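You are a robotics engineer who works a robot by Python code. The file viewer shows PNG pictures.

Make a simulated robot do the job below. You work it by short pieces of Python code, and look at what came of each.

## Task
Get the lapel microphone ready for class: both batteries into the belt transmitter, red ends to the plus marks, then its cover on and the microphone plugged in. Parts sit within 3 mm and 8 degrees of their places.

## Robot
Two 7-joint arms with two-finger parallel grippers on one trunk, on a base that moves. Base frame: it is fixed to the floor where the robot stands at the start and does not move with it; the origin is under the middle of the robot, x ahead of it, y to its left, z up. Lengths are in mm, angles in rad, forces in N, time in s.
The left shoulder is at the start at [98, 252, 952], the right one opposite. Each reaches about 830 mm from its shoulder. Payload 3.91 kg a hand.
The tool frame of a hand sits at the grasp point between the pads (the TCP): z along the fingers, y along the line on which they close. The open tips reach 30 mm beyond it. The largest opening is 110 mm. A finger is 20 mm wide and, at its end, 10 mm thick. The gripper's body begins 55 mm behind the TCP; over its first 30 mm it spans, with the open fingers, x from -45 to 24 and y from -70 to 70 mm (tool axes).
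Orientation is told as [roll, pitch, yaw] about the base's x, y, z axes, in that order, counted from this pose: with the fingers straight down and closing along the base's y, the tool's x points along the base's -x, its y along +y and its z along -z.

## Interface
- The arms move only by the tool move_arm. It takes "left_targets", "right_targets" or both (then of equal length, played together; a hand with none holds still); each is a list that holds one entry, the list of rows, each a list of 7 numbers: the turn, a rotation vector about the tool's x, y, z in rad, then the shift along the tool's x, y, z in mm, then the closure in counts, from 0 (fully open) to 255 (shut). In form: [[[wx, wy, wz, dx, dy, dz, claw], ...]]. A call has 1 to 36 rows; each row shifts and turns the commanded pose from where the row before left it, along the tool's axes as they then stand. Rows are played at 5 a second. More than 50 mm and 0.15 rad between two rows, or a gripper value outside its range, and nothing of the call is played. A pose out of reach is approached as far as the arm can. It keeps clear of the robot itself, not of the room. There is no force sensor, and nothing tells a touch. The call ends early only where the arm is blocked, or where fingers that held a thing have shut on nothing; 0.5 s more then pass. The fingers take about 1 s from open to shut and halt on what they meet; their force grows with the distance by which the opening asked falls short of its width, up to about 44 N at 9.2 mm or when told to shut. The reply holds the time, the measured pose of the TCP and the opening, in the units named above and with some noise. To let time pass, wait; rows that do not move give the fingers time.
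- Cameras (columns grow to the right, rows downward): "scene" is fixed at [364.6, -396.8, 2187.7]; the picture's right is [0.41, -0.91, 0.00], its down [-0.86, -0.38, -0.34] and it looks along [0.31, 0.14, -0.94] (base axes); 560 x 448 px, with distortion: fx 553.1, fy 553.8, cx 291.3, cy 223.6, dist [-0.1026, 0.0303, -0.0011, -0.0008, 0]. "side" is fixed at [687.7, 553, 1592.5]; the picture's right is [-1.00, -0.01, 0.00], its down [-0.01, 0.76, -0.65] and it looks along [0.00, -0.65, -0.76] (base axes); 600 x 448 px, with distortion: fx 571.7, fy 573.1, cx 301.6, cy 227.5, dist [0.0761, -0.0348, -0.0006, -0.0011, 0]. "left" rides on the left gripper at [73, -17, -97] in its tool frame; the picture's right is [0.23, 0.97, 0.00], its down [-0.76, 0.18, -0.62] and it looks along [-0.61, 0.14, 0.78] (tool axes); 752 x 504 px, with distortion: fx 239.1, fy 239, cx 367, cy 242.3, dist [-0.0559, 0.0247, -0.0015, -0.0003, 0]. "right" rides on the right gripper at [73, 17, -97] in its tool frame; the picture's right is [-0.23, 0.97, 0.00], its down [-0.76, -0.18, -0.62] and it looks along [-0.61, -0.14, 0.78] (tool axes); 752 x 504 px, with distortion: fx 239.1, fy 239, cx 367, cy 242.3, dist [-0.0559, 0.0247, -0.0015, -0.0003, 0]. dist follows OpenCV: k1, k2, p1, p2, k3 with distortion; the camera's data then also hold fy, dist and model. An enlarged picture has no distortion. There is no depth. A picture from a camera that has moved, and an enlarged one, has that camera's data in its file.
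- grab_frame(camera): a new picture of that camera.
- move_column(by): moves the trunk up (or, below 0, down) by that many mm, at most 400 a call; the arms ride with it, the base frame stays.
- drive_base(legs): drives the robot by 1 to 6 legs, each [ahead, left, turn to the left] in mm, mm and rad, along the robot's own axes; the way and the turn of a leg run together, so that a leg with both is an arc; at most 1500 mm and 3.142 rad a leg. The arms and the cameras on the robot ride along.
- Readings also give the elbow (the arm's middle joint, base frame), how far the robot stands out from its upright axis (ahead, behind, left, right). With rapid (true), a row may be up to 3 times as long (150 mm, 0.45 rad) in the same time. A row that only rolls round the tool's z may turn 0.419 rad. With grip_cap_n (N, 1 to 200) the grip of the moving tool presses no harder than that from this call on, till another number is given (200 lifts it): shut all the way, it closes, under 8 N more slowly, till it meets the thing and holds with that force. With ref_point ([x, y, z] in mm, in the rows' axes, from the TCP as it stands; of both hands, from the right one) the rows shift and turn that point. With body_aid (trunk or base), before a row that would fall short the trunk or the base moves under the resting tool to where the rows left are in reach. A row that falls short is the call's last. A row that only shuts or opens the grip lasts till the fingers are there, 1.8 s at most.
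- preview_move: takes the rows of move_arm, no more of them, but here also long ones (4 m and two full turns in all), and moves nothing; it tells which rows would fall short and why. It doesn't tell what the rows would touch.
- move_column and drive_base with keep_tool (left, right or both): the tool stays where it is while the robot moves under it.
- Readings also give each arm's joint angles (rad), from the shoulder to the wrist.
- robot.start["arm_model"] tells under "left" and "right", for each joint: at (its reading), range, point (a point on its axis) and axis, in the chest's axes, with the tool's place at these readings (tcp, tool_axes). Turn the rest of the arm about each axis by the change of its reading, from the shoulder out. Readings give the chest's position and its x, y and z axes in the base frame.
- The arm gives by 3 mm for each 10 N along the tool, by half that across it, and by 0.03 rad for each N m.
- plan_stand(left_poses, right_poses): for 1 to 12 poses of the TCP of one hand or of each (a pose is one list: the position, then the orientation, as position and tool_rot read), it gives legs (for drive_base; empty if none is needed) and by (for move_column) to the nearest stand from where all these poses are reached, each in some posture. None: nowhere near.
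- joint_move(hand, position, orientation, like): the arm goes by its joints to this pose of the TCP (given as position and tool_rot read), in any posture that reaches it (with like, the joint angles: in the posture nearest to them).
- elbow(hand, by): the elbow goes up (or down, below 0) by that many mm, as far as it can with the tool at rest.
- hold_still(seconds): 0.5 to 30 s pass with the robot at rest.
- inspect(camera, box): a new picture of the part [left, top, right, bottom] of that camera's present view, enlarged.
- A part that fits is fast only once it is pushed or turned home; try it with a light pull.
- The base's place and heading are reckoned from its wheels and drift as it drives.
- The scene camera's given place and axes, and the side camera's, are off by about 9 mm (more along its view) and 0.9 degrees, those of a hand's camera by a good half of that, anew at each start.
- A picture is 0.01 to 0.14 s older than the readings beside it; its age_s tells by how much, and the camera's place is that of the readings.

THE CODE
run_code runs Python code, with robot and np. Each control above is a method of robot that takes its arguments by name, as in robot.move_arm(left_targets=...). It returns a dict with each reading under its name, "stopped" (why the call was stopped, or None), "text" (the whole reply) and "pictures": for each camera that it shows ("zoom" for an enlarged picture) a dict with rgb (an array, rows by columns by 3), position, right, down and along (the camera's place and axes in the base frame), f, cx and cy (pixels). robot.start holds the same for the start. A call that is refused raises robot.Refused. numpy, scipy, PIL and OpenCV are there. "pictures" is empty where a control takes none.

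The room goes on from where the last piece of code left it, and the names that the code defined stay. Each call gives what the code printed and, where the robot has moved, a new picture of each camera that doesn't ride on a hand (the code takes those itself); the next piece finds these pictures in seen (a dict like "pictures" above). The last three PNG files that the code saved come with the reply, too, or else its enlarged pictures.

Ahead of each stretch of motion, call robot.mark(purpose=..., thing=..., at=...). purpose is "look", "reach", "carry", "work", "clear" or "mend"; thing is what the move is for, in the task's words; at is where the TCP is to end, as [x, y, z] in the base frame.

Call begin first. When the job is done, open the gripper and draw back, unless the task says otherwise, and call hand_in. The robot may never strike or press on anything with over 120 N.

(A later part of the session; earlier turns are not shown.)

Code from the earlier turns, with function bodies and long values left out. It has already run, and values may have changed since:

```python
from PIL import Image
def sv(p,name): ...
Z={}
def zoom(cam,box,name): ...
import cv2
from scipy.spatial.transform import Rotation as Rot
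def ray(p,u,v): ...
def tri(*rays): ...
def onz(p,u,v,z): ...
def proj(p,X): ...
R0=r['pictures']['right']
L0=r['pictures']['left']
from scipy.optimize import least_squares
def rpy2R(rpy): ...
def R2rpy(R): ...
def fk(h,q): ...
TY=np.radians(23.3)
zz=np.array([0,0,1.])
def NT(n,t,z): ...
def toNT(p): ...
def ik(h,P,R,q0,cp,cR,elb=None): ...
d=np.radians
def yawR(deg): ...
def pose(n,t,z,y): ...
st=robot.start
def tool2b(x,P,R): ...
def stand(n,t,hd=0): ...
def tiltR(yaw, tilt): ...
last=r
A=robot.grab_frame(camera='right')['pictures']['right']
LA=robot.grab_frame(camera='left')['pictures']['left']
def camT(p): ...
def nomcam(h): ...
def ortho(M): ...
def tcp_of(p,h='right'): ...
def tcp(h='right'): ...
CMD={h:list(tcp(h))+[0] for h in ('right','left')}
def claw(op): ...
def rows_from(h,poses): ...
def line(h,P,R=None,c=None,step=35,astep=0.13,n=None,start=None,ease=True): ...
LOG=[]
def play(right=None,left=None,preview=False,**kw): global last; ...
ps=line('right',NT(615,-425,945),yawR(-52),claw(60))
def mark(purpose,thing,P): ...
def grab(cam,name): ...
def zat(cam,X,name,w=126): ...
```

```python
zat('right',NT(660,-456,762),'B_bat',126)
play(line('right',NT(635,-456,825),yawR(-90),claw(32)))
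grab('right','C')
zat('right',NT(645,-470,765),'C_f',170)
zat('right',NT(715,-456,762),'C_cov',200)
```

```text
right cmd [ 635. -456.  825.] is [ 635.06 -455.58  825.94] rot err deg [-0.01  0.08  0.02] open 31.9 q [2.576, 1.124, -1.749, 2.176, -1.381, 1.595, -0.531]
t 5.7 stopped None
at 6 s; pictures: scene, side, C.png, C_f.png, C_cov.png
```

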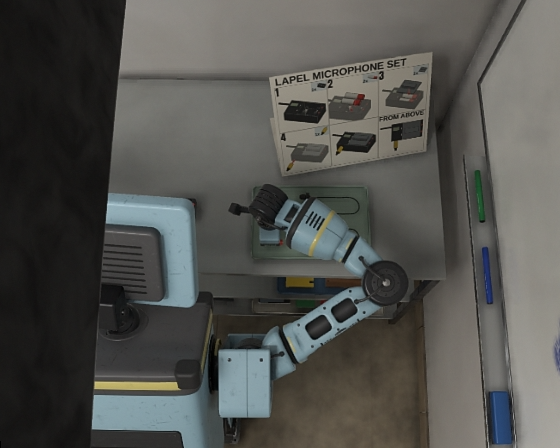

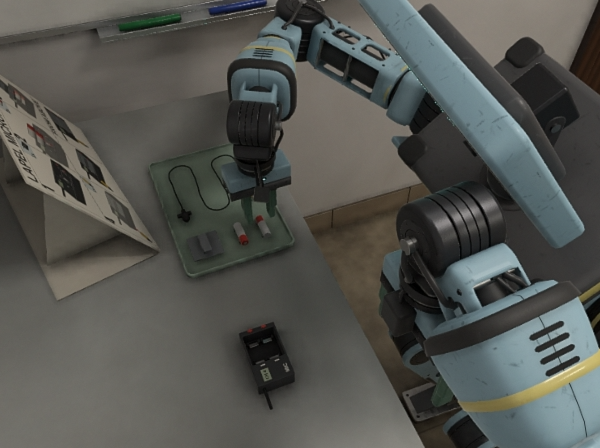

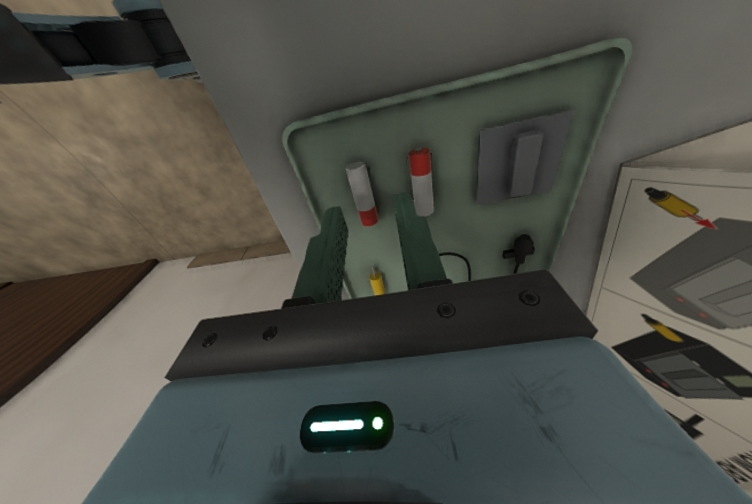

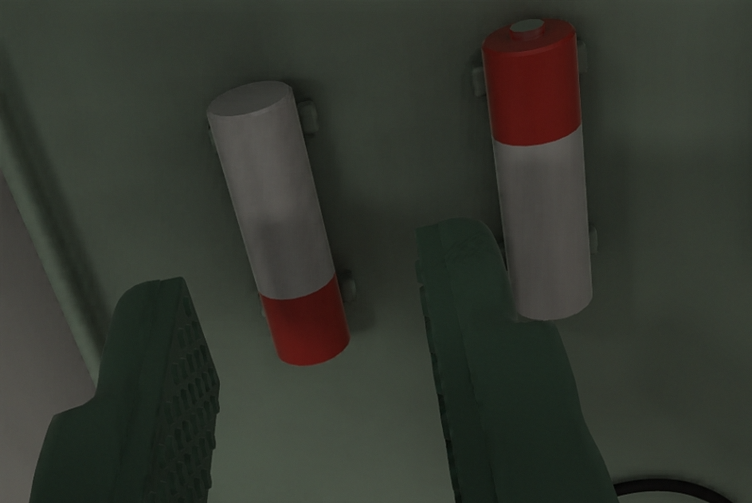

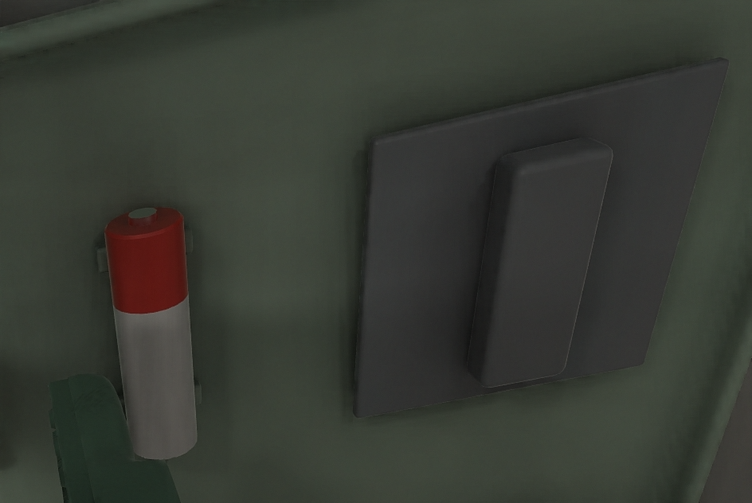

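```python
zat('right',NT(625,-550,762),'C_plug',126)
CAL={'right':np.zeros(6),'left':np.zeros(6)}
def fix(p,cal=None,h='right'):
    cal=CAL[h] if cal is None else cal
    if '_t' not in p: p['_t']=tcp_of(p,h)
    P,R=p['_t']; cn,Cn=nomcam(h); C=R@Cn@Rot.from_rotvec(np.radians(cal[3:])).as_matrix()
    q=dict(p); q['position']=P+R@(cn+cal[:3]); q['right'],q['down'],q['along']=C.T; return q
obs={'nub':{'A_tray':(556,223),'B_tray':(416,124),'C_f':(526,26)},
'b2m':{'A_tray':(513,96),'B_tray':(258,88),'C_f':(249,99)},
'cNL':{'A_tray':(598,325),'B_tray':(556,152),'C_cov':(376,143)},
'cFL':{'A_tray':(635,452),'B_tray':(730,197),'C_cov':(727,62)},
'cNR':{'A_tray':(448,355),'C_cov':(358,417)},
'cFR':{'A_tray':(497,477),'C_cov':(644,364)},
'tip':{'A_tray':(211,136),'B_tray':(147,367)}}
fobs=[('r_f1',1,55,(187,82)),('r_f2',1,-55,(510,71)),('r_f1',-1,55,(186,183)),('r_f2',-1,-55,(555,154)),('B_f',1,30,(564,121)),('B_f',1,-30,(201,195)),('B_f',-1,-30,(238,280)),('C_f',1,16,(417,232)),('C_f',1,-16,(183,277)),('C_f',-1,-16,(220,385))]
names=list(obs)
X0=[tri(*[ray(Z[k],*uv) for k,uv in obs[n].items()])[0] for n in names]
def res(x,wf):
    cal=x[:6]; e=list(cal[:3]/5)+list(cal[3:]/0.5)
    for i,n in enumerate(names):
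        for k,uv in obs[n].items(): e+=list((proj(fix(Z[k],cal),x[9+3*i:12+3*i])[0]-uv)/1.2)
    w,zt,yo=x[6:9]
    for k,sx,y,uv in fobs:
        q=fix(Z[k],cal); e+=list(wf*(proj(q,tool2b([sx*w,y+np.sign(y)*yo,zt],*Z[k]['_t']))[0]-uv)/2)
    e+=[(w-10)/2,(zt-30)/5,yo/1]
    return np.array(e)
for wf in (0,1):
    s=least_squares(res,np.r_[np.zeros(6),10,30,0,np.ravel(X0)],args=(wf,))
    sd=np.sqrt(np.diag(np.linalg.inv(s.jac.T@s.jac)))
    print(s.x[:9],sd[:9]); print(s.fun.round(1))
    for i,n in enumerate(names): print(n,toNT(s.x[9+3*i:12+3*i]),sd[9+3*i:12+3*i])
```

```text
[ 1.94 -3.39 -1.4   0.78 -0.21  0.23 10.   30.    0.  ] [1.65 1.73 4.98 0.26 0.37 0.31 2.   5.   1.  ]
[ 0.4 -0.7 -0.3  1.6 -0.4  0.5 -0.1 -0.3  0.5 -0.2 -0.   0.2 -1.2 -0.6  1.9 -0.6 -0.5  0.3 -1.   0.9  0.8 -0.9 -0.5  0.1 -0.1 -0.7  0.7  1.1 -0.3 -0.4 -0.
  0.3 -0.2 -0.1  0.4  0.9 -0.4  0.   0.4 -1.   0.7  0.9  0.  -0.   0.  -0.   0.  -0.   0.   0.   0.  -0.   0.  -0.   0.   0.   0.  -0.   0.  -0.   0.  -0.
  0.   0.   0. ]
nub [ 670.54 -434.47  763.38] [1.4  1.18 5.34]
b2m [ 626.95 -435.99  762.2 ] [0.96 0.93 5.14]
cNL [ 709.66 -431.12  765.93] [2.34 1.43 6.01]
cFL [ 762.63 -431.13  767.17] [3.73 1.8  6.38]
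cNR [ 710.6  -486.83  762.18] [1.75 1.67 5.29]
cFR [ 763.24 -485.17  765.93] [2.62 1.99 5.4 ]
tip [ 616.93 -533.64  761.76] [1.02 1.49 5.32]
[ 6.13 -0.43 -3.15  0.12  0.01 -0.23  9.58 30.86  0.83] [0.61 0.3  3.54 0.08 0.12 0.12 0.14 3.54 0.2 ]
[ 1.2 -0.1 -0.6  0.2  0.  -0.5 -0.4 -0.6  1.1  0.3 -0.3 -0.  -1.5 -0.7  2.3 -0.  -0.8 -0.  -1.3  0.5  1.5 -0.5 -0.8  0.  -0.  -0.9  1.9  1.4 -0.8 -0.2 -0.1
  0.8 -0.4 -0.2  0.4  1.  -0.4 -0.   0.3 -0.7  0.4  0.6  0.3  1.  -0.1 -0.1  0.2 -1.   0.   1.   0.2  0.1  0.5 -0.1 -0.   1.4 -0.6 -1.   0.3  0.  -0.1 -1.
 -0.2  0.2  0.8]
nub [ 673.69 -433.06  761.93] [0.52 0.53 3.88]
b2m [ 629.21 -434.76  761.6 ] [0.23 0.46 3.69]
cNL [ 714.14 -429.65  763.13] [1.43 0.59 4.54]
cFL [ 768.78 -429.25  764.02] [3.23 0.59 5.43]
cNR [ 714.71 -485.55  762.18] [1.04 0.86 3.93]
cFR [ 768.66 -483.77  765.14] [1.74 0.86 4.06]
tip [ 619.47 -532.46  763.8 ] [0.78 1.01 3.98]
at 6 s; pictures: C_plug.png
```

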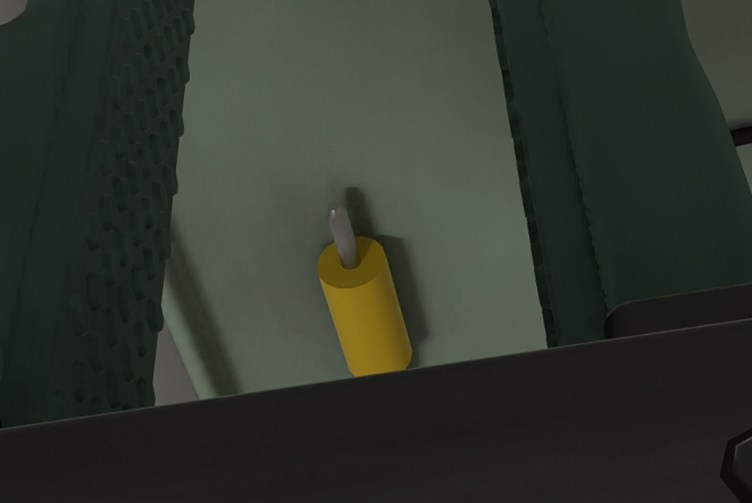

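```python
from scipy.ndimage import map_coordinates, gaussian_filter
def fproj(q,X):
    X=X-q['position']; zc=X@q['along']
    return np.stack([q['cx']+q['f']*(X@q['right'])/zc,q['cy']+q['f']*(X@q['down'])/zc],1)
def seg(a,b,n=12,m=0.1):
    s=np.linspace(m,1-m,n)[:,None]; a=np.array(a,float);b=np.array(b,float)
    return a+(b-a)*s, np.tile((b-a)/np.linalg.norm(b-a),(n,1))
def cyl_frame(q,c,ax,r):
    v=q['position']-c; v=v-ax*(v@ax); D=np.linalg.norm(v); e1=v/D; e2=np.cross(ax,e1); return e1,e2,np.arccos(r/D)
def cyl_sides(q,c,ax,r,s0,s1,n=12):
    e1,e2,a=cyl_frame(q,c,ax,r)
    return [seg(c+ax*s0+r*(np.cos(a)*e1+sg*np.sin(a)*e2),c+ax*s1+r*(np.cos(a)*e1+sg*np.sin(a)*e2),n) for sg in (1,-1)]
def cyl_ring(q,c,ax,r,s,full=False,n=12):
    e1,e2,a=cyl_frame(q,c,ax,r); th=(np.linspace(0,2*np.pi,2*n,endpoint=False) if full else np.linspace(-a*.85,a*.85,n))[:,None]
    return c+ax*s+r*(np.cos(th)*e1+np.sin(th)*e2), -np.sin(th)*e1+np.cos(th)*e2
def cat(l): return np.vstack([a for a,b in l]),np.vstack([b for a,b in l])
def measure(p,uv,nr,R,thr=1.2):
    if '_g' not in p: p['_g']=gaussian_filter(p['rgb'].astype(float),(0.8,0.8,0))
    s=np.arange(-R-.5,R+.75,.25); xs=uv[:,0,None]+nr[:,0,None]*s; ys=uv[:,1,None]+nr[:,1,None]*s
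    pr=sum(np.stack([map_coordinates(p['_g'][...,c],[ys+k*nr[:,0,None],xs-k*nr[:,1,None]],order=1,mode='nearest') for c in range(3)],-1) for k in (-1,0,1))/3
    g=np.linalg.norm(pr[:,4:]-pr[:,:-4],axis=-1); sm=s[2:-2]; i=g.argmax(1); H,W=p['rgb'].shape[:2]
    w=np.clip(g-0.7*g.max(1,keepdims=True),0,None)*(np.abs(sm[None]-sm[i][:,None])<2); off=(w*sm).sum(1)/(w.sum(1)+1e-9)
    ok=(g.max(1)>thr)&(i>0)&(i<len(sm)-1)&(uv[:,0]>3)&(uv[:,0]<W-4)&(uv[:,1]>3)&(uv[:,1]<H-4)
    return uv+nr*off[:,None],ok
def edgefit(model,x0,extra=None,Rs=(8,4,2.5),sig=0.8,thr=1.2):
    # model(x) -> list of (name, camera, pts, tangents)
    x=np.array(x0,float)
    for R in Rs:
        M=[]
        for k,q,X,T in model(x):
            uv=fproj(q,X); t=fproj(q,X+0.01*T)-uv; t/=np.linalg.norm(t,axis=1,keepdims=True); nr=np.stack([-t[:,1],t[:,0]],1)
            m,ok=measure(Z[k],uv,nr,R,thr); M.append((m,nr,ok))
        def f(x):
            e=[(((fproj(q,X)-m)*nr).sum(1))[ok]/sig for (k,q,X,T),(m,nr,ok) in zip(model(x),M)]
            e=np.concatenate(e); e=np.sign(e)*np.sqrt(np.log1p((e/max(1,R/3))**2))*max(1,R/3)
            return np.r_[e,extra(x)] if extra else e
        s=least_squares(f,x,x_scale=1.0,diff_step=None); x=s.x
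    sd=np.sqrt(np.diag(np.linalg.pinv(s.jac.T@s.jac)))
    for (k,q,X,T),(m,nr,ok) in zip(model(x),M):
        e=((fproj(q,X)-m)*nr).sum(1)[ok]; print(k,ok.sum(),'/',len(ok),'med|e| %.2f'%np.median(np.abs(e)),end='; ')
    print()
    return x,sd
def draw(model,x,keys,gain=1.6):
    ims={}
    for k,q,X,T in model(x):
        if k not in keys: continue
        if k not in ims: ims[k]=np.clip(Z[k]['rgb']*gain,0,255).astype(np.uint8).copy()
        for u,v in fproj(q,X): cv2.circle(ims[k],(int(round(u*16)),int(round(v*16))),14,(0,255,255),-1,cv2.LINE_AA,4)
    for k in ims: Image.fromarray(ims[k]).save('o_'+k+'.png')
def axdir(yaw,pit=0): return NT(np.cos(d(yaw))*np.cos(d(pit)),np.sin(d(yaw))*np.cos(d(pit)),np.sin(d(pit)))
def batt(q,c,ax,r,L,sb):
    v=(q['position']-c)@ax
    return cyl_sides(q,c,ax,r,-L/2,L/2)+[cyl_ring(q,c,ax,r,sb),cyl_ring(q,c,ax,r-.15,L/2,v>L/2+10),cyl_ring(q,c,ax,r-.15,-L/2,v<-L/2-10)]
def barrel(q,c,ax,r,L):
    v=(q['position']-c)@ax
    return cyl_sides(q,c,ax,r,-L/2,L/2,8)+[cyl_ring(q,c,ax,r,L/2,v>L/2+10,8),cyl_ring(q,c,ax,r,-L/2,v<-L/2-10,8)]
def m1(x):
    out=[]
    for k in ['A_tray','B_tray','B_bat','C_f','C_plug']:
        q=fix(Z[k],x[:6]); l=[]
        if k in('A_tray','B_bat','C_f'): l+=batt(q,NT(*x[8:11]),axdir(x[11]),*x[16:19])+batt(q,NT(*x[12:15]),axdir(x[15]),*x[16:19])
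        if k in('A_tray','B_tray','C_plug'): l+=barrel(q,NT(*x[19:22]),axdir(x[22]),x[23],x[24])
        out.append((k,q,*cat(l)))
    return out
def fres(cal,w,yo,wf=1):
    e=list(cal[:3]/5)+list(cal[3:]/0.5)+[(w-10)/2,yo/1]
    for k,sx,y,uv in fobs:
        q=fix(Z[k],cal); e+=list(wf*(fproj(q,tool2b([sx*w,y+np.sign(y)*yo,30],*Z[k]['_t']))[0]-uv)/1.2)
    return e
x0=np.r_[6.1,-.4,-4,.12,0,-.23,9.6,.8, 629.5,-459.5,762.5,-90, 673.7,-459.5,762.5,90, 7.2,49,10, 619.6,-559,763.5,90,6.5,26]
x1,sd=edgefit(m1,x0,lambda x:fres(x[:6],x[6],x[7]),Rs=(10,5,2.5)); print(x1,sd,sep='\n')
x1b,sd=edgefit(m1,x1,lambda x:fres(x[:6],x[6],x[7],0),Rs=(3,2.5)); print(x1b,sd,sep='\n')
draw(m1,x1,['A_tray','B_bat','C_f'])
```

```text
A_tray 180 / 184 med|e| 0.40; B_tray 38 / 40 med|e| 1.06; B_bat 137 / 144 med|e| 0.62; C_f 138 / 144 med|e| 0.76; C_plug 34 / 40 med|e| 0.28; 
[   5.81    0.16   -4.31    0.22   -0.28   -0.03    9.55    0.9   628.67 -460.06  759.63  -90.19  673.96 -460.37  759.2    89.57    7.25   48.99    9.5
  618.72 -562.61  759.02   89.76    5.99   24.94]
[0.26 0.16 0.3  0.03 0.06 0.06 0.08 0.1  0.06 0.16 0.32 0.12 0.1  0.23 0.38 0.13 0.02 0.07 0.04 0.18 0.21 0.34 0.2  0.03 0.13]
A_tray 177 / 184 med|e| 0.37; B_tray 39 / 40 med|e| 0.58; B_bat 140 / 144 med|e| 0.47; C_f 142 / 144 med|e| 0.51; C_plug 35 / 40 med|e| 0.14; 
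[   3.91   -2.18   -5.65    0.61   -0.25    0.25   10.      0.    627.15 -460.11  762.16  -90.45  672.04 -460.6   762.     89.36    7.23   48.46    9.49
  616.85 -562.11  760.52   89.63    5.95   24.71]
[0.59 1.   4.87 0.07 0.27 0.2  2.   1.   0.26 0.57 4.93 0.32 0.34 0.83 4.95 0.32 0.02 0.11 0.04 0.42 0.65 4.94 0.36 0.03 0.15]
at 6 s; pictures: o_A_tray.png, o_B_bat.png, o_C_f.png
```

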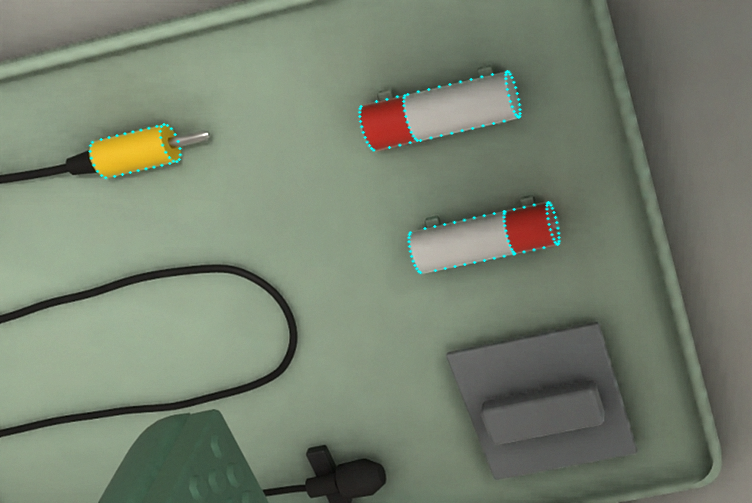

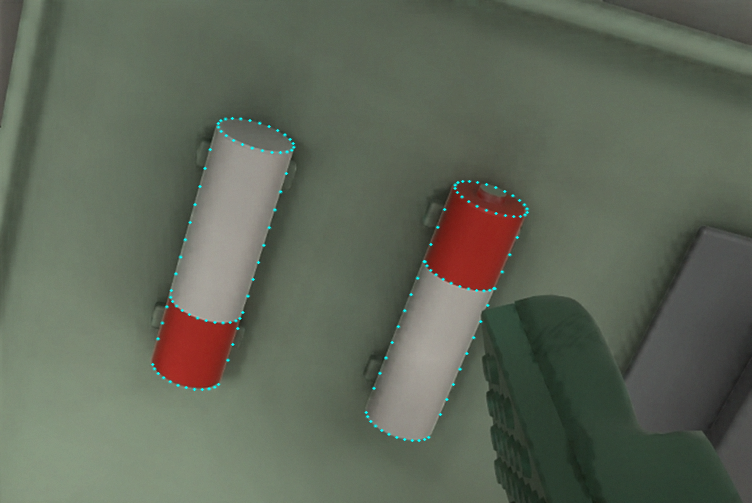

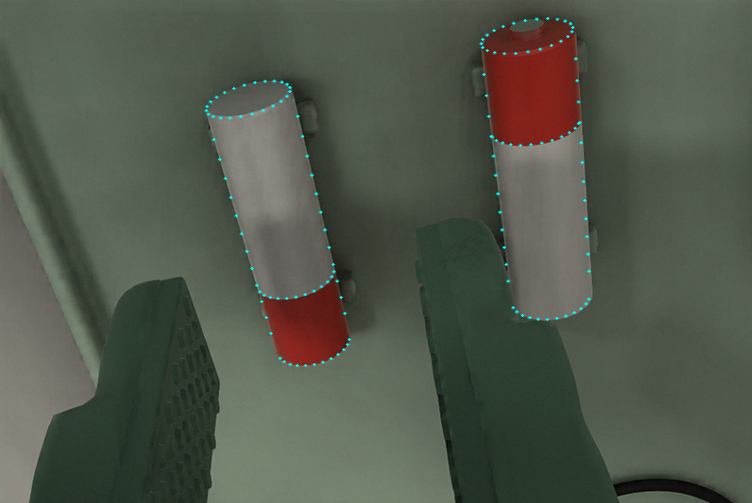

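```python
CAL['right']=x1[:6].copy()
def crop(k,box,name,sc=3,gain=2.6):
    im=Z[k]['rgb'][box[1]:box[3],box[0]:box[2]].astype(np.float32)
    im=cv2.resize(im,None,fx=sc,fy=sc,interpolation=cv2.INTER_CUBIC)
    im=np.clip(255*(np.clip(im,0,255)*gain/255)**0.8,0,255).astype(np.uint8)
    q={a:b for a,b in Z[k].items() if a not in('rgb','_g')}; q['rgb']=im; q['f']=Z[k]['f']*sc
    q['cx']=(Z[k]['cx']-box[0]+.5)*sc-.5; q['cy']=(Z[k]['cy']-box[1]+.5)*sc-.5; Z[name]=q; sv(q,name+'.png')
crop('sc_tx',[140,120,450,320],'sc3')
crop('sd_tx',[150,35,420,355],'sd3')
crop('LA_tx',[90,100,570,400],'la2',2)
```

```text
at 6 s; pictures: sc3.png, sd3.png, la2.png
```

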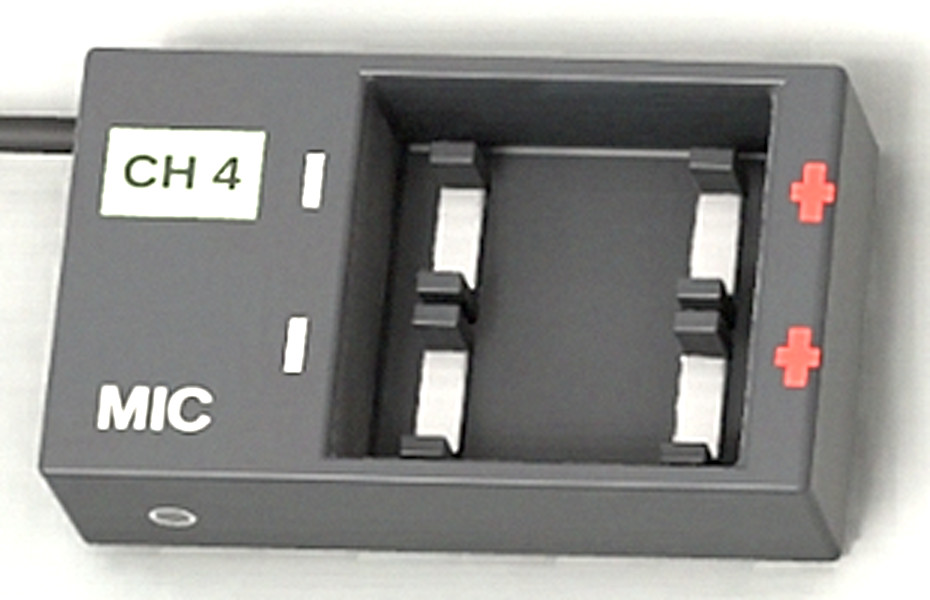

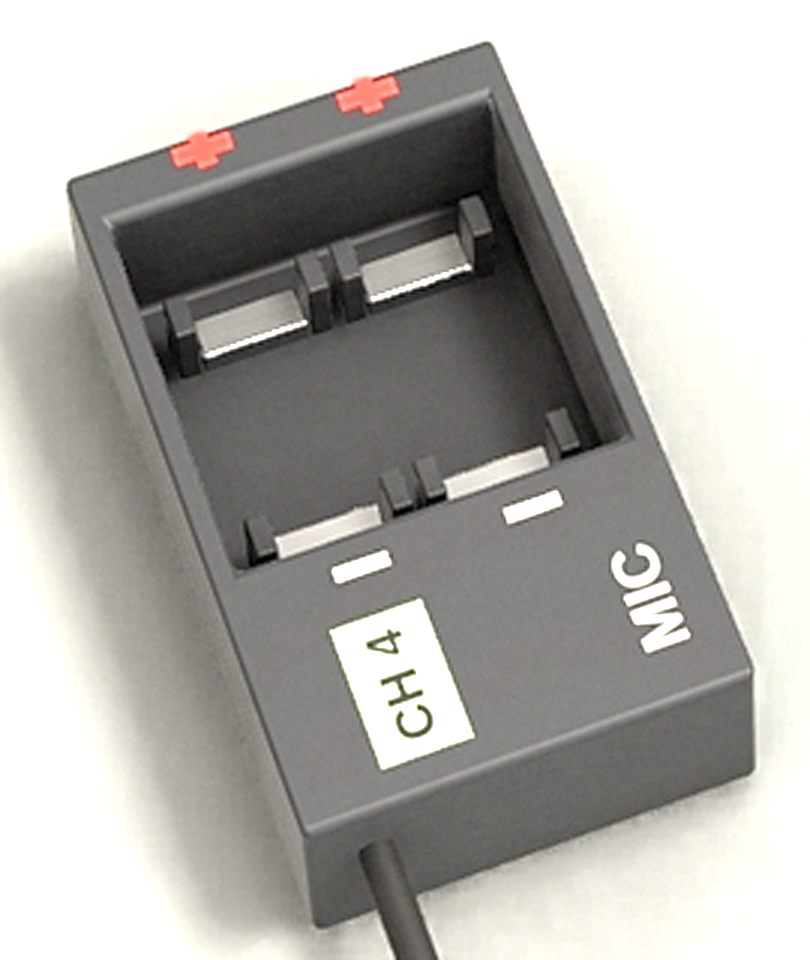

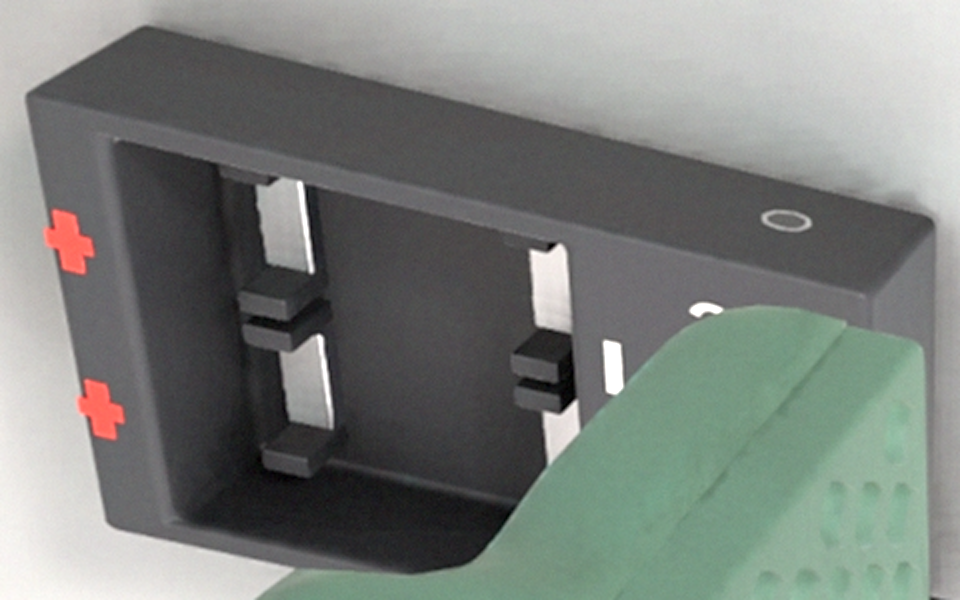

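```python
G0=dict(W=30,Bp=34,Ba=64,H=28,ia=27,ib=26.5,pa=11.5,pb=31.5,mb=32,ao=20.5,ai=2.3,bp=16.5,zp=14,zs=22,jb=51,jz=17)
def gm(g):
    W,Bp,Ba,H,ia,ib,pa,pb,mb,ao,ai,bp,zp,zs,jb,jz=g
    return dict(FA=(W,Ba,0),NA=(-W,Ba,0),NP=(-W,-Bp,0),FP=(W,-Bp,0),bFA=(W,Ba,-H),bNA=(-W,Ba,-H),bNP=(-W,-Bp,-H),bFP=(W,-Bp,-H),
     iFA=(ia,ib,0),iFP=(ia,-ib,0),iNP=(-ia,-ib,0),iNA=(-ia,ib,0),pF=(pa,-pb,.2),pN=(-pa,-pb,.2),mF=(pa,mb,.2),mN=(-pa,mb,.2),
     a1=(ao,bp,-zp),a2=(ai,bp,-zp),a3=(-ai,bp,-zp),a4=(-ao,bp,-zp),p1=(ao,-bp,-zp),p2=(ai,-bp,-zp),p3=(-ai,-bp,-zp),p4=(-ao,-bp,-zp),
     J=(-W,jb,-jz),s1=(pa+7.5,bp,-zs),s2=(-pa+7.5,bp,-zs),s3=(pa+7.5,-bp,-zs),s4=(-pa+7.5,-bp,-zs),s5=(pa,-bp,-zs),s6=(-pa,-bp,-zs))
tob={'sc3':dict(FA=(88,48),NA=(39,472),NP=(810,492),FP=(846,68),bNA=(84,542),bNP=(842,561),bFP=(879,145),iFA=(362,75),iFP=(778,85),iNP=(742,467),iNA=(326,458),pF=(812,192),pN=(797,356),mF=(313,180),mN=(296,345),a1=(454,153),a2=(441,282),a3=(437,315),a4=(424,446),p1=(712,158),p2=(700,289),p3=(697,322),p4=(684,453),J=(172,516),s1=(464,188),s2=(446,351),s3=(720,194),s4=(704,356)),
'sd3':dict(FP=(66,184),NP=(492,41),NA=(755,668),FA=(303,836),bNA=(756,770),bFA=(315,930),iFP=(108,221),iNP=(491,92),iNA=(635,438),iFA=(236,575),pF=(203,150),pN=(367,95),mF=(361,566),mN=(533,507),p1=(180,317),p2=(312,272),p3=(346,261),p4=(474,216),a1=(260,535),a2=(396,489),a3=(430,476),a4=(563,429),s5=(251,323),s6=(416,266)),
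'la2':dict(NP=(25,96),FP=(107,526),NA=(870,293),bNP=(145,24),bNA=(937,218),iNP=(113,137),iFP=(172,524),pN=(69,242),pF=(101,410),mN=(613,367),p3=(264,306),p2=(268,339),p1=(286,463),a3=(536,369),a2=(537,402),J=(786,220)),
'A_tx':dict(pN=(153,264),pF=(152,330),mN=(373.5,223),mF=(365,292),NP=(145,207),FP=(143,378),NA=(492,144),FA=(463,324),bNP=(122,177),bNA=(448,112),J=(421,134))}
def txT(ps,X): return NT(*ps[:3])+np.atleast_2d(X)@Rot.from_euler('z',TY+d(ps[3])).as_matrix().T
def res2(x):
    M=gm(x[4:20]); e=[]
    for i,k in enumerate(tob):
        if k=='A_tx': q=fix(Z[k]); sg=1
        else:
            q=dict(Z[k]); o=x[20+4*i:24+4*i]; q['position']=np.array(q['position'])+o[:3]; sg=2.5; e+=list(o[:3]/12)+[o[3]/.7]
            Rq=Rot.from_rotvec(d(o[3])*np.array(q['along'])).as_matrix(); q['right']=Rq@q['right']; q['down']=Rq@q['down']
        e+=list(((fproj(q,txT(x[:4],[M[n] for n in tob[k]]))-np.array(list(tob[k].values())))/sg).ravel())
    e.append((x[2]-x[7]-749.5)/1)
    return np.array(e)
s=least_squares(res2,np.r_[720,-212,778,-2,list(G0.values()),np.zeros(12)])
print(s.x[:4],dict(zip(G0,s.x[4:20].round(2).tolist())),s.x[20:],np.sqrt(np.mean(s.fun**2)))
TX=s.x[:4].copy(); G=s.x[4:20].copy()
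```

```text
[ 720.49 -210.84  775.97   -1.47] {'W': 29.64, 'Bp': 35.55, 'Ba': 63.43, 'H': 27.12, 'ia': 26.67, 'ib': 26.99, 'pa': 11.5, 'pb': 33.13, 'mb': 31.93, 'ao': 20.63, 'ai': 2.35, 'bp': 16.99, 'zp': 11.24, 'zs': 19.16, 'jb': 49.2, 'jz': 14.52} [ -0.52  -6.08 -30.94   0.64  -7.15  -5.73  -1.01  -0.03   2.32  -0.2   -3.42  -0.14] 0.805168381679675
at 6 s; pictures: none, as the robot has not moved
```

```python
for uv in [(417,232),(470,218),(492,232),(503,262),(514,312),(553,320),(183,277),(135,284),(115,305),(96,395),(53,414)]:
    q=fix(Z['C_f']); P,R=Z['C_f']['_t']; o,dd=ray(q,*uv); o=R.T@(o-P); dd=R.T@dd; print(uv,o+dd*(9.55-o[0])/dd[0])
P=NT(628.7,-460.4,785.8)
mark('reach','first battery',P)
ps=line('right',NT(629,-460.2,800),n=2); ps+=line('right',P,n=2,start=ps[-1])
ps+=[(P,ps[-1][1],255)]
play(ps,grip_cap_n=20)
zat('right',NT(629,-460,762),'D_f',126)
zat('right',NT(715,-456,762),'D_cov',220)
```

```text
(417, 232) [ 9.55 16.96 29.19]
(470, 218) [ 9.55 24.43 30.04]
(492, 232) [ 9.55 26.74 24.89]
(503, 262) [ 9.55 26.98 16.6 ]
(514, 312) [ 9.55 26.51  4.68]
(553, 320) [ 9.55 30.51  1.46]
(183, 277) [  9.55 -17.03  30.26]
(135, 284) [  9.55 -24.44  31.17]
(115, 305) [  9.55 -26.76  26.18]
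(96, 395) [  9.55 -25.96   4.24]
(53, 414) [  9.55 -31.24   1.87]
right cmd [ 628.7 -460.4  785.8] is [ 630.09 -459.76  786.52] rot err deg [-0.07  0.1   0.09] open 13.3 q [2.496, 1.157, -1.78, 2.213, -1.473, 1.532, -0.529]
t 8.3 stopped None
at 8 s; pictures: scene, side, D_f.png, D_cov.png
```

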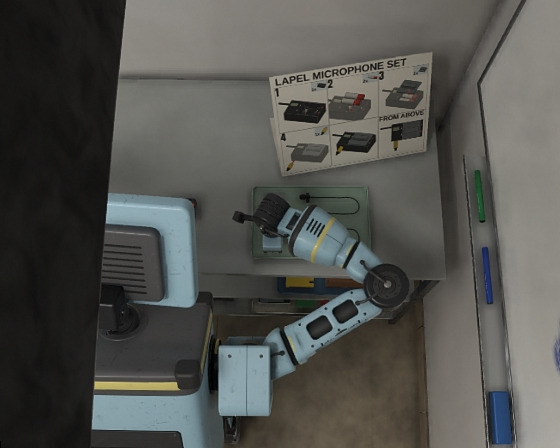

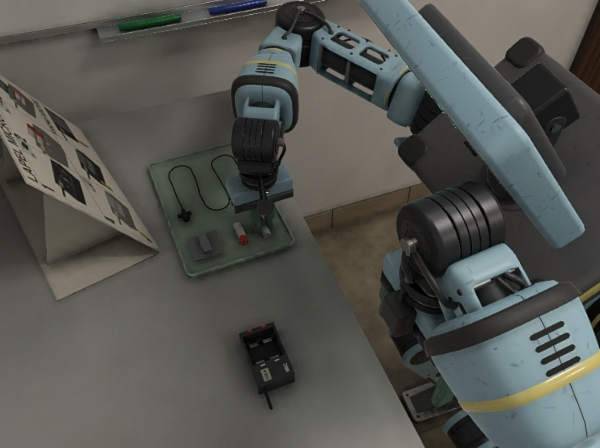

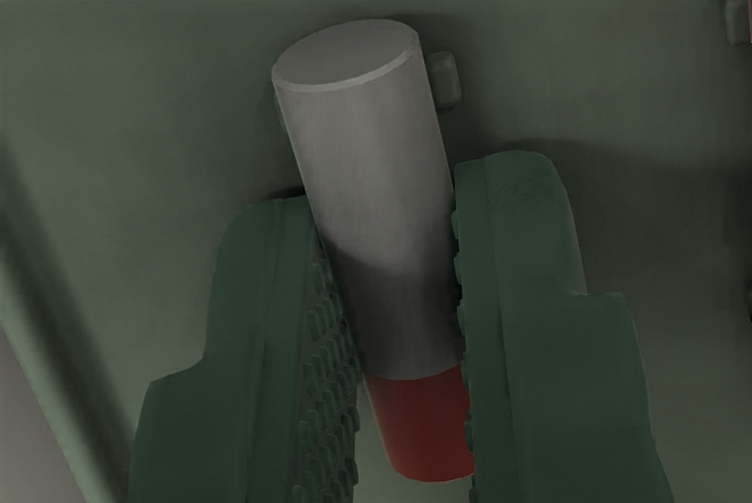

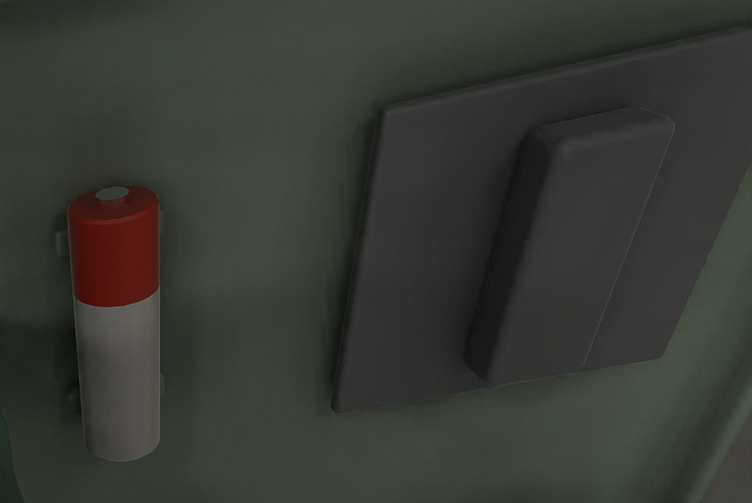

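```python
def arc(h,P,R=None,c=None,up0=50,up1=40,step=36,astep=0.135,n=None,start=None,rs=(0,1),cs=(0,1)):
    P0,R0_,c0=start or CMD[h]; R=R0_ if R is None else R; c=c0 if c is None else c
    u0=up0*zz if np.isscalar(up0) else up0; u1=up1*zz if np.isscalar(up1) else up1
    s=np.linspace(0,1,400)[:,None]; B=(1-s)**3*P0+3*s*(1-s)**2*(P0+u0)+3*s*s*(1-s)*(P+u1)+s**3*P
    L=np.r_[0,np.cumsum(np.linalg.norm(np.diff(B,axis=0),axis=1))]; w=Rot.from_matrix(R0_.T@R).as_rotvec()
    if n is None: n=int(np.ceil(max(L[-1]/step+1.5,np.linalg.norm(w)/astep/(rs[1]-rs[0]))))
    v=np.ones(n); v[0]=v[-1]=0.4
    if n>4: v[1]=v[-2]=0.85
    f=np.cumsum(v)/v.sum(); out=[]
    for i in range(n):
        k=(i+1)/n; a=np.clip((k-rs[0])/(rs[1]-rs[0]),0,1); b=np.clip((k-cs[0])/(cs[1]-cs[0]),0,1)
        out.append((np.array([np.interp(f[i]*L[-1],L,B[:,j]) for j in range(3)]),R0_@Rot.from_rotvec(w*a).as_matrix(),c0+(c-c0)*b))
    return out
mark('carry','first battery',txT(TX,[-9,0.5,21])[0])
play(arc('right',txT(TX,[-9,0.5,50])[0],yawR(-90+TX[3]),up0=75,up1=25,rs=(0.2,1)))
grab('right','E')
zat('right',txT(TX,[0,0,-3])[0],'E_bay',170)
zat('right',txT(TX,[0,40,0])[0],'E_top',170)
```

```text
right cmd [ 711.51 -210.11  825.97] is [ 709.28 -209.4   827.02] rot err deg [-0.06  0.12 -0.04] open 13.3 q [2.503, 0.335, -1.705, 1.677, -1.328, 1.501, -0.229]
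t 10.8 stopped None
at 11 s; pictures: scene, side, E.png, E_bay.png, E_top.png
```

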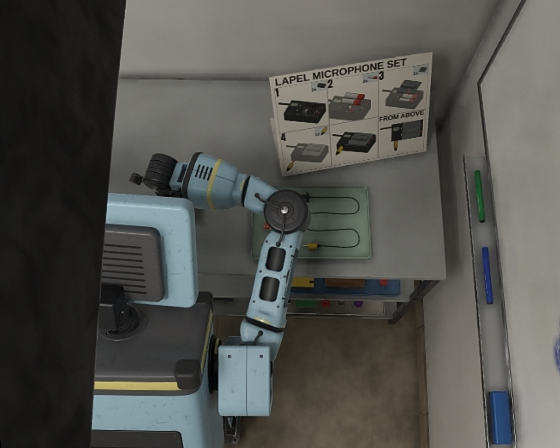

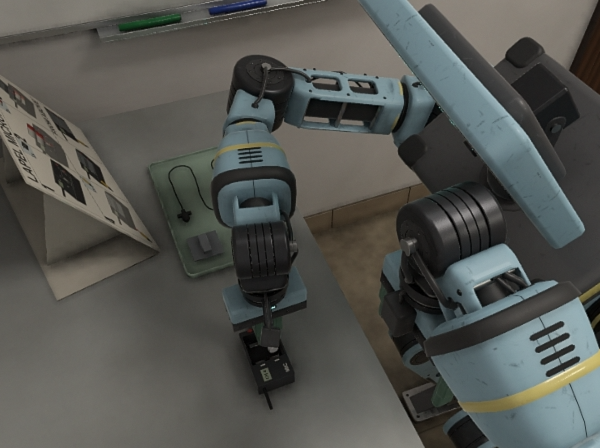

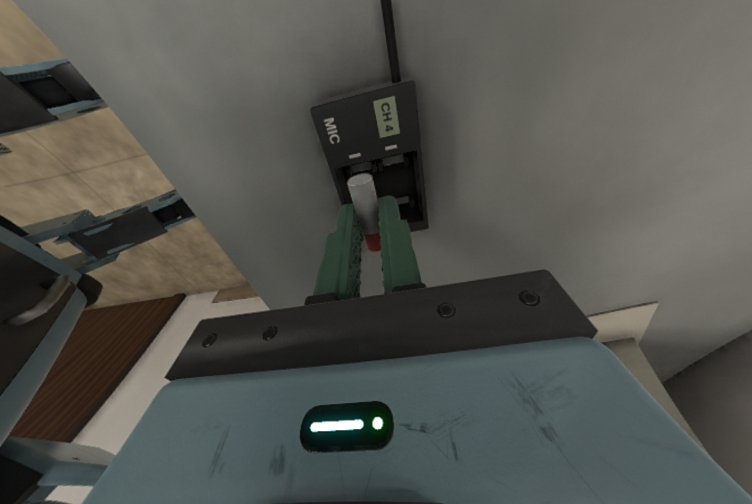

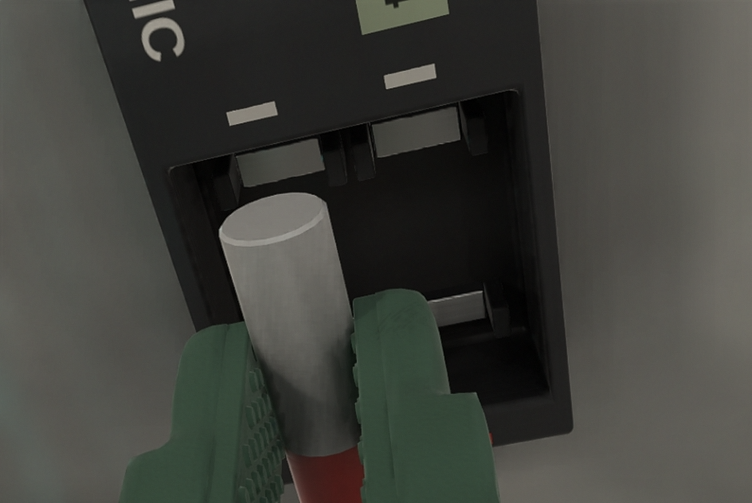

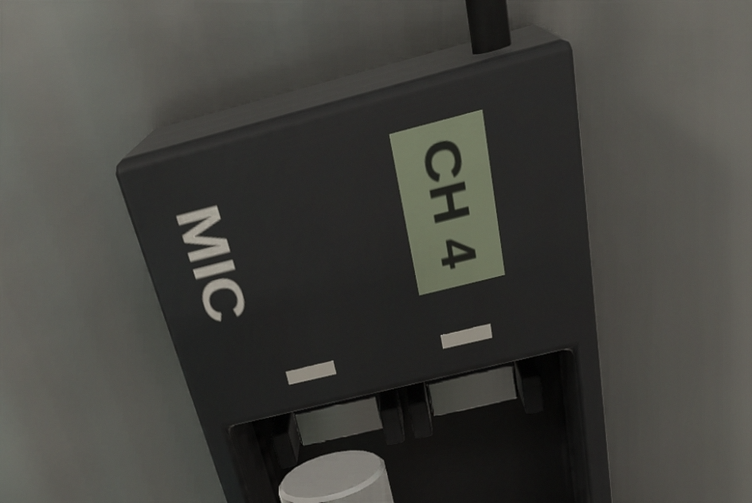

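```python
print(last['text'])
def toTX(ps,X): return (np.atleast_2d(X)-NT(*ps[:3]))@Rot.from_euler('z',TY+d(ps[3])).as_matrix()
q=fix(Z['E_top'])
for uv in [(389,134),(483,110),(505,274),(420,295),(286,372),(336,374),(441,335),(492,338),(229,425),(575,348),(116,172),(572,44)]: print(uv,toTX(TX,onz(q,*uv,TX[2]+.2))[0])
q=fix(Z['A_tx'])
for uv in [(391,271),(387,307),(454,295),(459,260)]: print(uv,toTX(TX,onz(q,*uv,TX[2]+.2))[0])
def inhand(k,x0=(0,0,27,0,0),Rs=(12,5,2.5)):
    q=fix(Z[k]); P,R=Z[k]['_t']
    def m(x):
        ax=R@np.array([-np.cos(d(x[3])),np.sin(d(x[3])),np.sin(d(x[4]))]); ax/=np.linalg.norm(ax); c=P+R@x[:3]
        l=cyl_sides(q,c,ax,7.25,-24,-10)+[cyl_ring(q,c,ax,7.25,9.5),cyl_ring(q,c,ax,7.2,-24.3,True)]
        X,T=cyl_ring(q,c,ax,7.2,24.3); l.append((X[2:-2],T[2:-2]))
        return [(k,q,*cat(l))]
    x,sd=edgefit(m,x0,lambda x:[x[4]/2],Rs=Rs); print('in hand',x,sd); return m,x
zat('right',CMD['right'][0]-24*zz,'E_f',126)
m,x=inhand('D_f'); print(toNT(tool2b(x[:3],*Z['D_f']['_t'])[0]))
m,x=inhand('E_f'); draw(m,x,['E_f'])
def mb(k):
    q=fix(Z[k]); return lambda x:[(k,q,*cat(batt(q,NT(*x[:3]),axdir(x[3]),7.25,49,9.5)))]
for k in ('C_cov','D_cov'): print(edgefit(mb(k),x1[12:16],Rs=(12,5,2.5)))
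```

```text
time_s: 10.8
left_position: [554.3, 223.9, 1022.5]
left_tool_rot: [0.001, 0.0, 0.407]
left_opening: 110.1
left_joint angles: [2.613, 0.611, -1.157, 1.927, 2.126, -2.011, 1.51]
left_elbow: [407.8, 454.5, 1069.1]
right_position: [736.1, 89.3, 826.8]
right_tool_rot: [-0.002, -0.003, -1.19]
right_opening: 13.3
right_joint angles: [2.503, 0.335, -1.705, 1.677, -1.328, 1.501, -0.229]
right_elbow: [753.8, -217.9, 1032.8]
right joints allow a turn about the tool's z of: [3.491, -2.793]
trunk travel left (down, up): [-211.0, 303.0]
robot x, y, heading: [240.3, -78.2, 0.41]
stands out: [574.0, 324.0, 493.0, 397.0]
chest position: [317.9, -42.5, 964.2]
chest axes: [[0.7199, 0.3107, -0.6206], [-0.3962, 0.9182, 0.0], [0.5698, 0.2459, 0.7841]]
(389, 134) [ 4.01 59.86  0.2 ]
(483, 110) [16.22 59.7   0.2 ]
(505, 274) [16.1  39.69  0.2 ]
(420, 295) [ 4.05 39.68  0.2 ]
(286, 372) [-17.29  33.66   0.2 ]
(336, 374) [-10.18  31.69   0.2 ]
(441, 335) [ 5.93 33.64  0.2 ]
(492, 338) [13.02 31.54  0.2 ]
(229, 425) [-27.95  27.94   0.2 ]
(575, 348) [24.52 27.4   0.2 ]
(116, 172) [-31.92  63.88   0.2 ]
(572, 44) [27.97 64.06  0.2 ]
(391, 271) [ 6.01 39.12  0.2 ]
(387, 307) [18.43 39.29  0.2 ]
(454, 295) [18.38 59.34  0.2 ]
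(459, 260) [ 6.44 59.17  0.2 ]
D_f 60 / 68 med|e| 0.19; 
in hand [ 1.54 -0.28 26.03 -0.3   0.98] [0.08 0.05 0.14 0.13 0.13]
[ 629.76 -458.25  760.49]
E_f 61 / 68 med|e| 0.19; 
in hand [ 1.56 -0.3  26.   -0.35  1.05] [0.08 0.05 0.14 0.13 0.13]
C_cov 72 / 72 med|e| 0.42; 
(array([ 674.11, -460.07,  759.98,   89.65]), array([0.05, 0.13, 0.26, 0.14]))
D_cov 70 / 72 med|e| 0.42; 
(array([ 674.94, -458.82,  759.58,   89.85]), array([0.05, 0.12, 0.2 , 0.11]))
at 11 s; pictures: E_f.png, o_E_f.png
```

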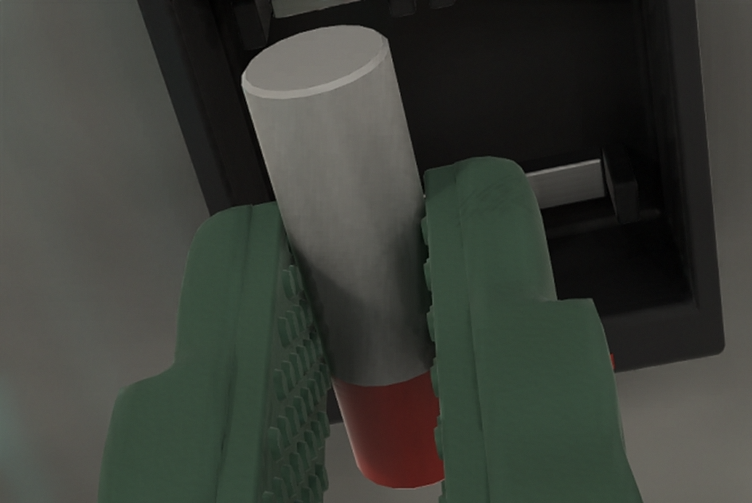

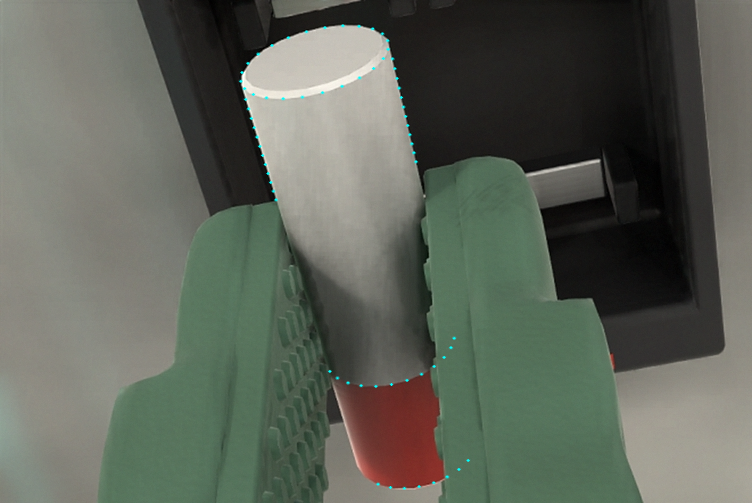

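```python
cP=np.array(last['chest position']); cRm=ortho(np.array(last['chest axes']).T)
qs=[[2.899, 0.749, -1.344, 1.873, -0.845, 2.011, -1.791],[2.704, 1.04, -1.613, 2.143, -1.173, 1.745, -0.927],[2.576, 1.124, -1.749, 2.176, -1.381, 1.595, -0.531],[2.496, 1.157, -1.78, 2.213, -1.473, 1.532, -0.529],[2.503, 0.335, -1.705, 1.677, -1.328, 1.501, -0.229]]
cm=[tcp_of(A)]+[l[1][:2] for l in LOG]
def FK(h,q):
    p,R,_=fk(h,q); return cP+cRm@p, cRm@R
for q_,(P,R) in zip(qs,cm):
    p,Rf=FK('right',q_); print(toNT(p-P),np.degrees(toNT(Rot.from_matrix(Rf@R.T).as_rotvec())))
for k in Z:
    if k[0] in 'ABCDE' and (len(k)==1 or k[1]=='_'): Z[k]['_t']=tuple(cm['ABCDE'.index(k[0])])
_zoom0=zoom
def zoom(cam,box,name):
    p=_zoom0(cam,box,name)
    if cam in CMD: p['_t']=tuple(CMD[cam][:2])
    return p
def rect(a0,a1,b0,b1,z,n=6): return [seg((a0,b0,z),(a1,b0,z),n),seg((a0,b1,z),(a1,b1,z),n),seg((a0,b0,z),(a0,b1,z),n,.25),seg((a1,b0,z),(a1,b1,z),n,.25)]
def txedges(g,full=True):
    la,lb,lw,ll,mbb,W,Ba,Bp,zl=g
    l=rect(la-lw/2,la+lw/2,lb-ll/2,lb+ll/2,zl,10)+rect(8,15,mbb-1,mbb+1,.3,3)+rect(-15,-8,mbb-1,mbb+1,.3,3)
    if full: l+=[seg((W,-25,-.6),(W,62,-.6),24),seg((-W,5,-.4),(-W,62,-.4),16)]
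    return cat(l)
def txm(k,q,ps,g,full=True):
    X,T=txedges(g,full); return (k,q,txT(ps,X),T@Rot.from_euler('z',TY+d(ps[3])).as_matrix().T)
def pert(q,o):
    q=dict(q); q['position']=q['position']+o[:3]; Rq=Rot.from_rotvec(d(o[3:6])).as_matrix()
    for a in('right','down','along'): q[a]=Rq@q[a]
    return q
def m2(x):
    out=[]
    def Q(k): i='ABCDE'.index(k[0]); return pert(fix(Z[k],x[:6]),x[38+6*i:44+6*i])
    for k in ['A_tray','B_tray','B_bat','C_f','C_plug','D_cov']:
        q=Q(k); l=[]
        if k in('A_tray','B_bat','C_f'): l+=batt(q,NT(*x[8:11]),axdir(x[11]),*x[16:19])
        if k in('A_tray','B_bat','C_f','D_cov'): l+=batt(q,NT(*x[12:15]),axdir(x[15]),*x[16:19])
        if k in('A_tray','B_tray','C_plug'): l+=barrel(q,NT(*x[19:22]),axdir(x[22]),x[23],x[24])
        out.append((k,q,*cat(l)))
    for k in ['A_tx','E_top','E_bay']: out.append(txm(k,Q(k),x[25:29],x[29:38],k!='A_tx'))
    return out
g0=np.array([12,49.5,12,20,32.5,29.7,63.5,35.5,.3])
def ex2(x): return np.r_[fres(x[:6],x[6],x[7]),(x[38:].reshape(5,6)/[.5,.5,.5,.12,.12,.12]).ravel(),(x[29:38]-g0)/[1,1,.3,.3,.02,1,1,1,.2]]
x2,sd=edgefit(m2,np.r_[x1,TX,g0,np.zeros(30)],ex2,Rs=(10,5,2.5))
print(x2[:8],sd[:8]);print(x2[8:25]);print(x2[25:29],x2[29:38]);print(x2[38:].reshape(5,6))
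draw(m2,x2,['A_tx','E_top','E_bay'])
```

```text
[-0.56  0.98  0.23] [-0.12 -0.06  0.01]
[-0.62  1.82  1.03] [-0.11  0.27  0.06]
[-1.02  1.78  0.25] [-0.1   0.09  0.13]
[-0.5   1.04  1.08] [-0.06  0.09  0.13]
[-1.4   1.96  1.66] [-0.03  0.05  0.08]
A_tray 178 / 184 med|e| 0.24; B_tray 39 / 40 med|e| 0.21; B_bat 141 / 144 med|e| 0.28; C_f 142 / 144 med|e| 0.32; C_plug 35 / 40 med|e| 0.11; D_cov 69 / 72 med|e| 0.20; A_tx 64 / 64 med|e| 0.09; E_top 95 / 104 med|e| 0.09; E_bay 66 / 104 med|e| 0.13; 
[ 6.11  0.09 -4.31  0.15 -0.16 -0.27  9.59  0.91] [0.39 0.37 0.48 0.11 0.13 0.08 0.08 0.13]
[ 629.05 -459.46  759.93  -89.95  674.07 -459.46  759.93   90.04    7.27   48.6     9.49  619.56 -562.34  758.39   90.06    5.98   25.07]
[ 720.13 -210.79  776.24   -1.4 ] [12.05 49.47 12.02 20.03 32.5  29.84 63.5  35.5   0.36]
[[-0.05 -0.01 -0.25  0.09  0.03 -0.12]
 [-0.03  0.45  0.26 -0.01  0.02 -0.04]
 [-0.07  0.04 -0.15  0.08  0.04  0.06]
 [ 0.55 -0.33  0.26 -0.02 -0.07  0.  ]
 [-0.39 -0.14 -0.13 -0.06  0.01  0.  ]]
at 11 s; pictures: o_A_tx.png, o_E_top.png, o_E_bay.png
```

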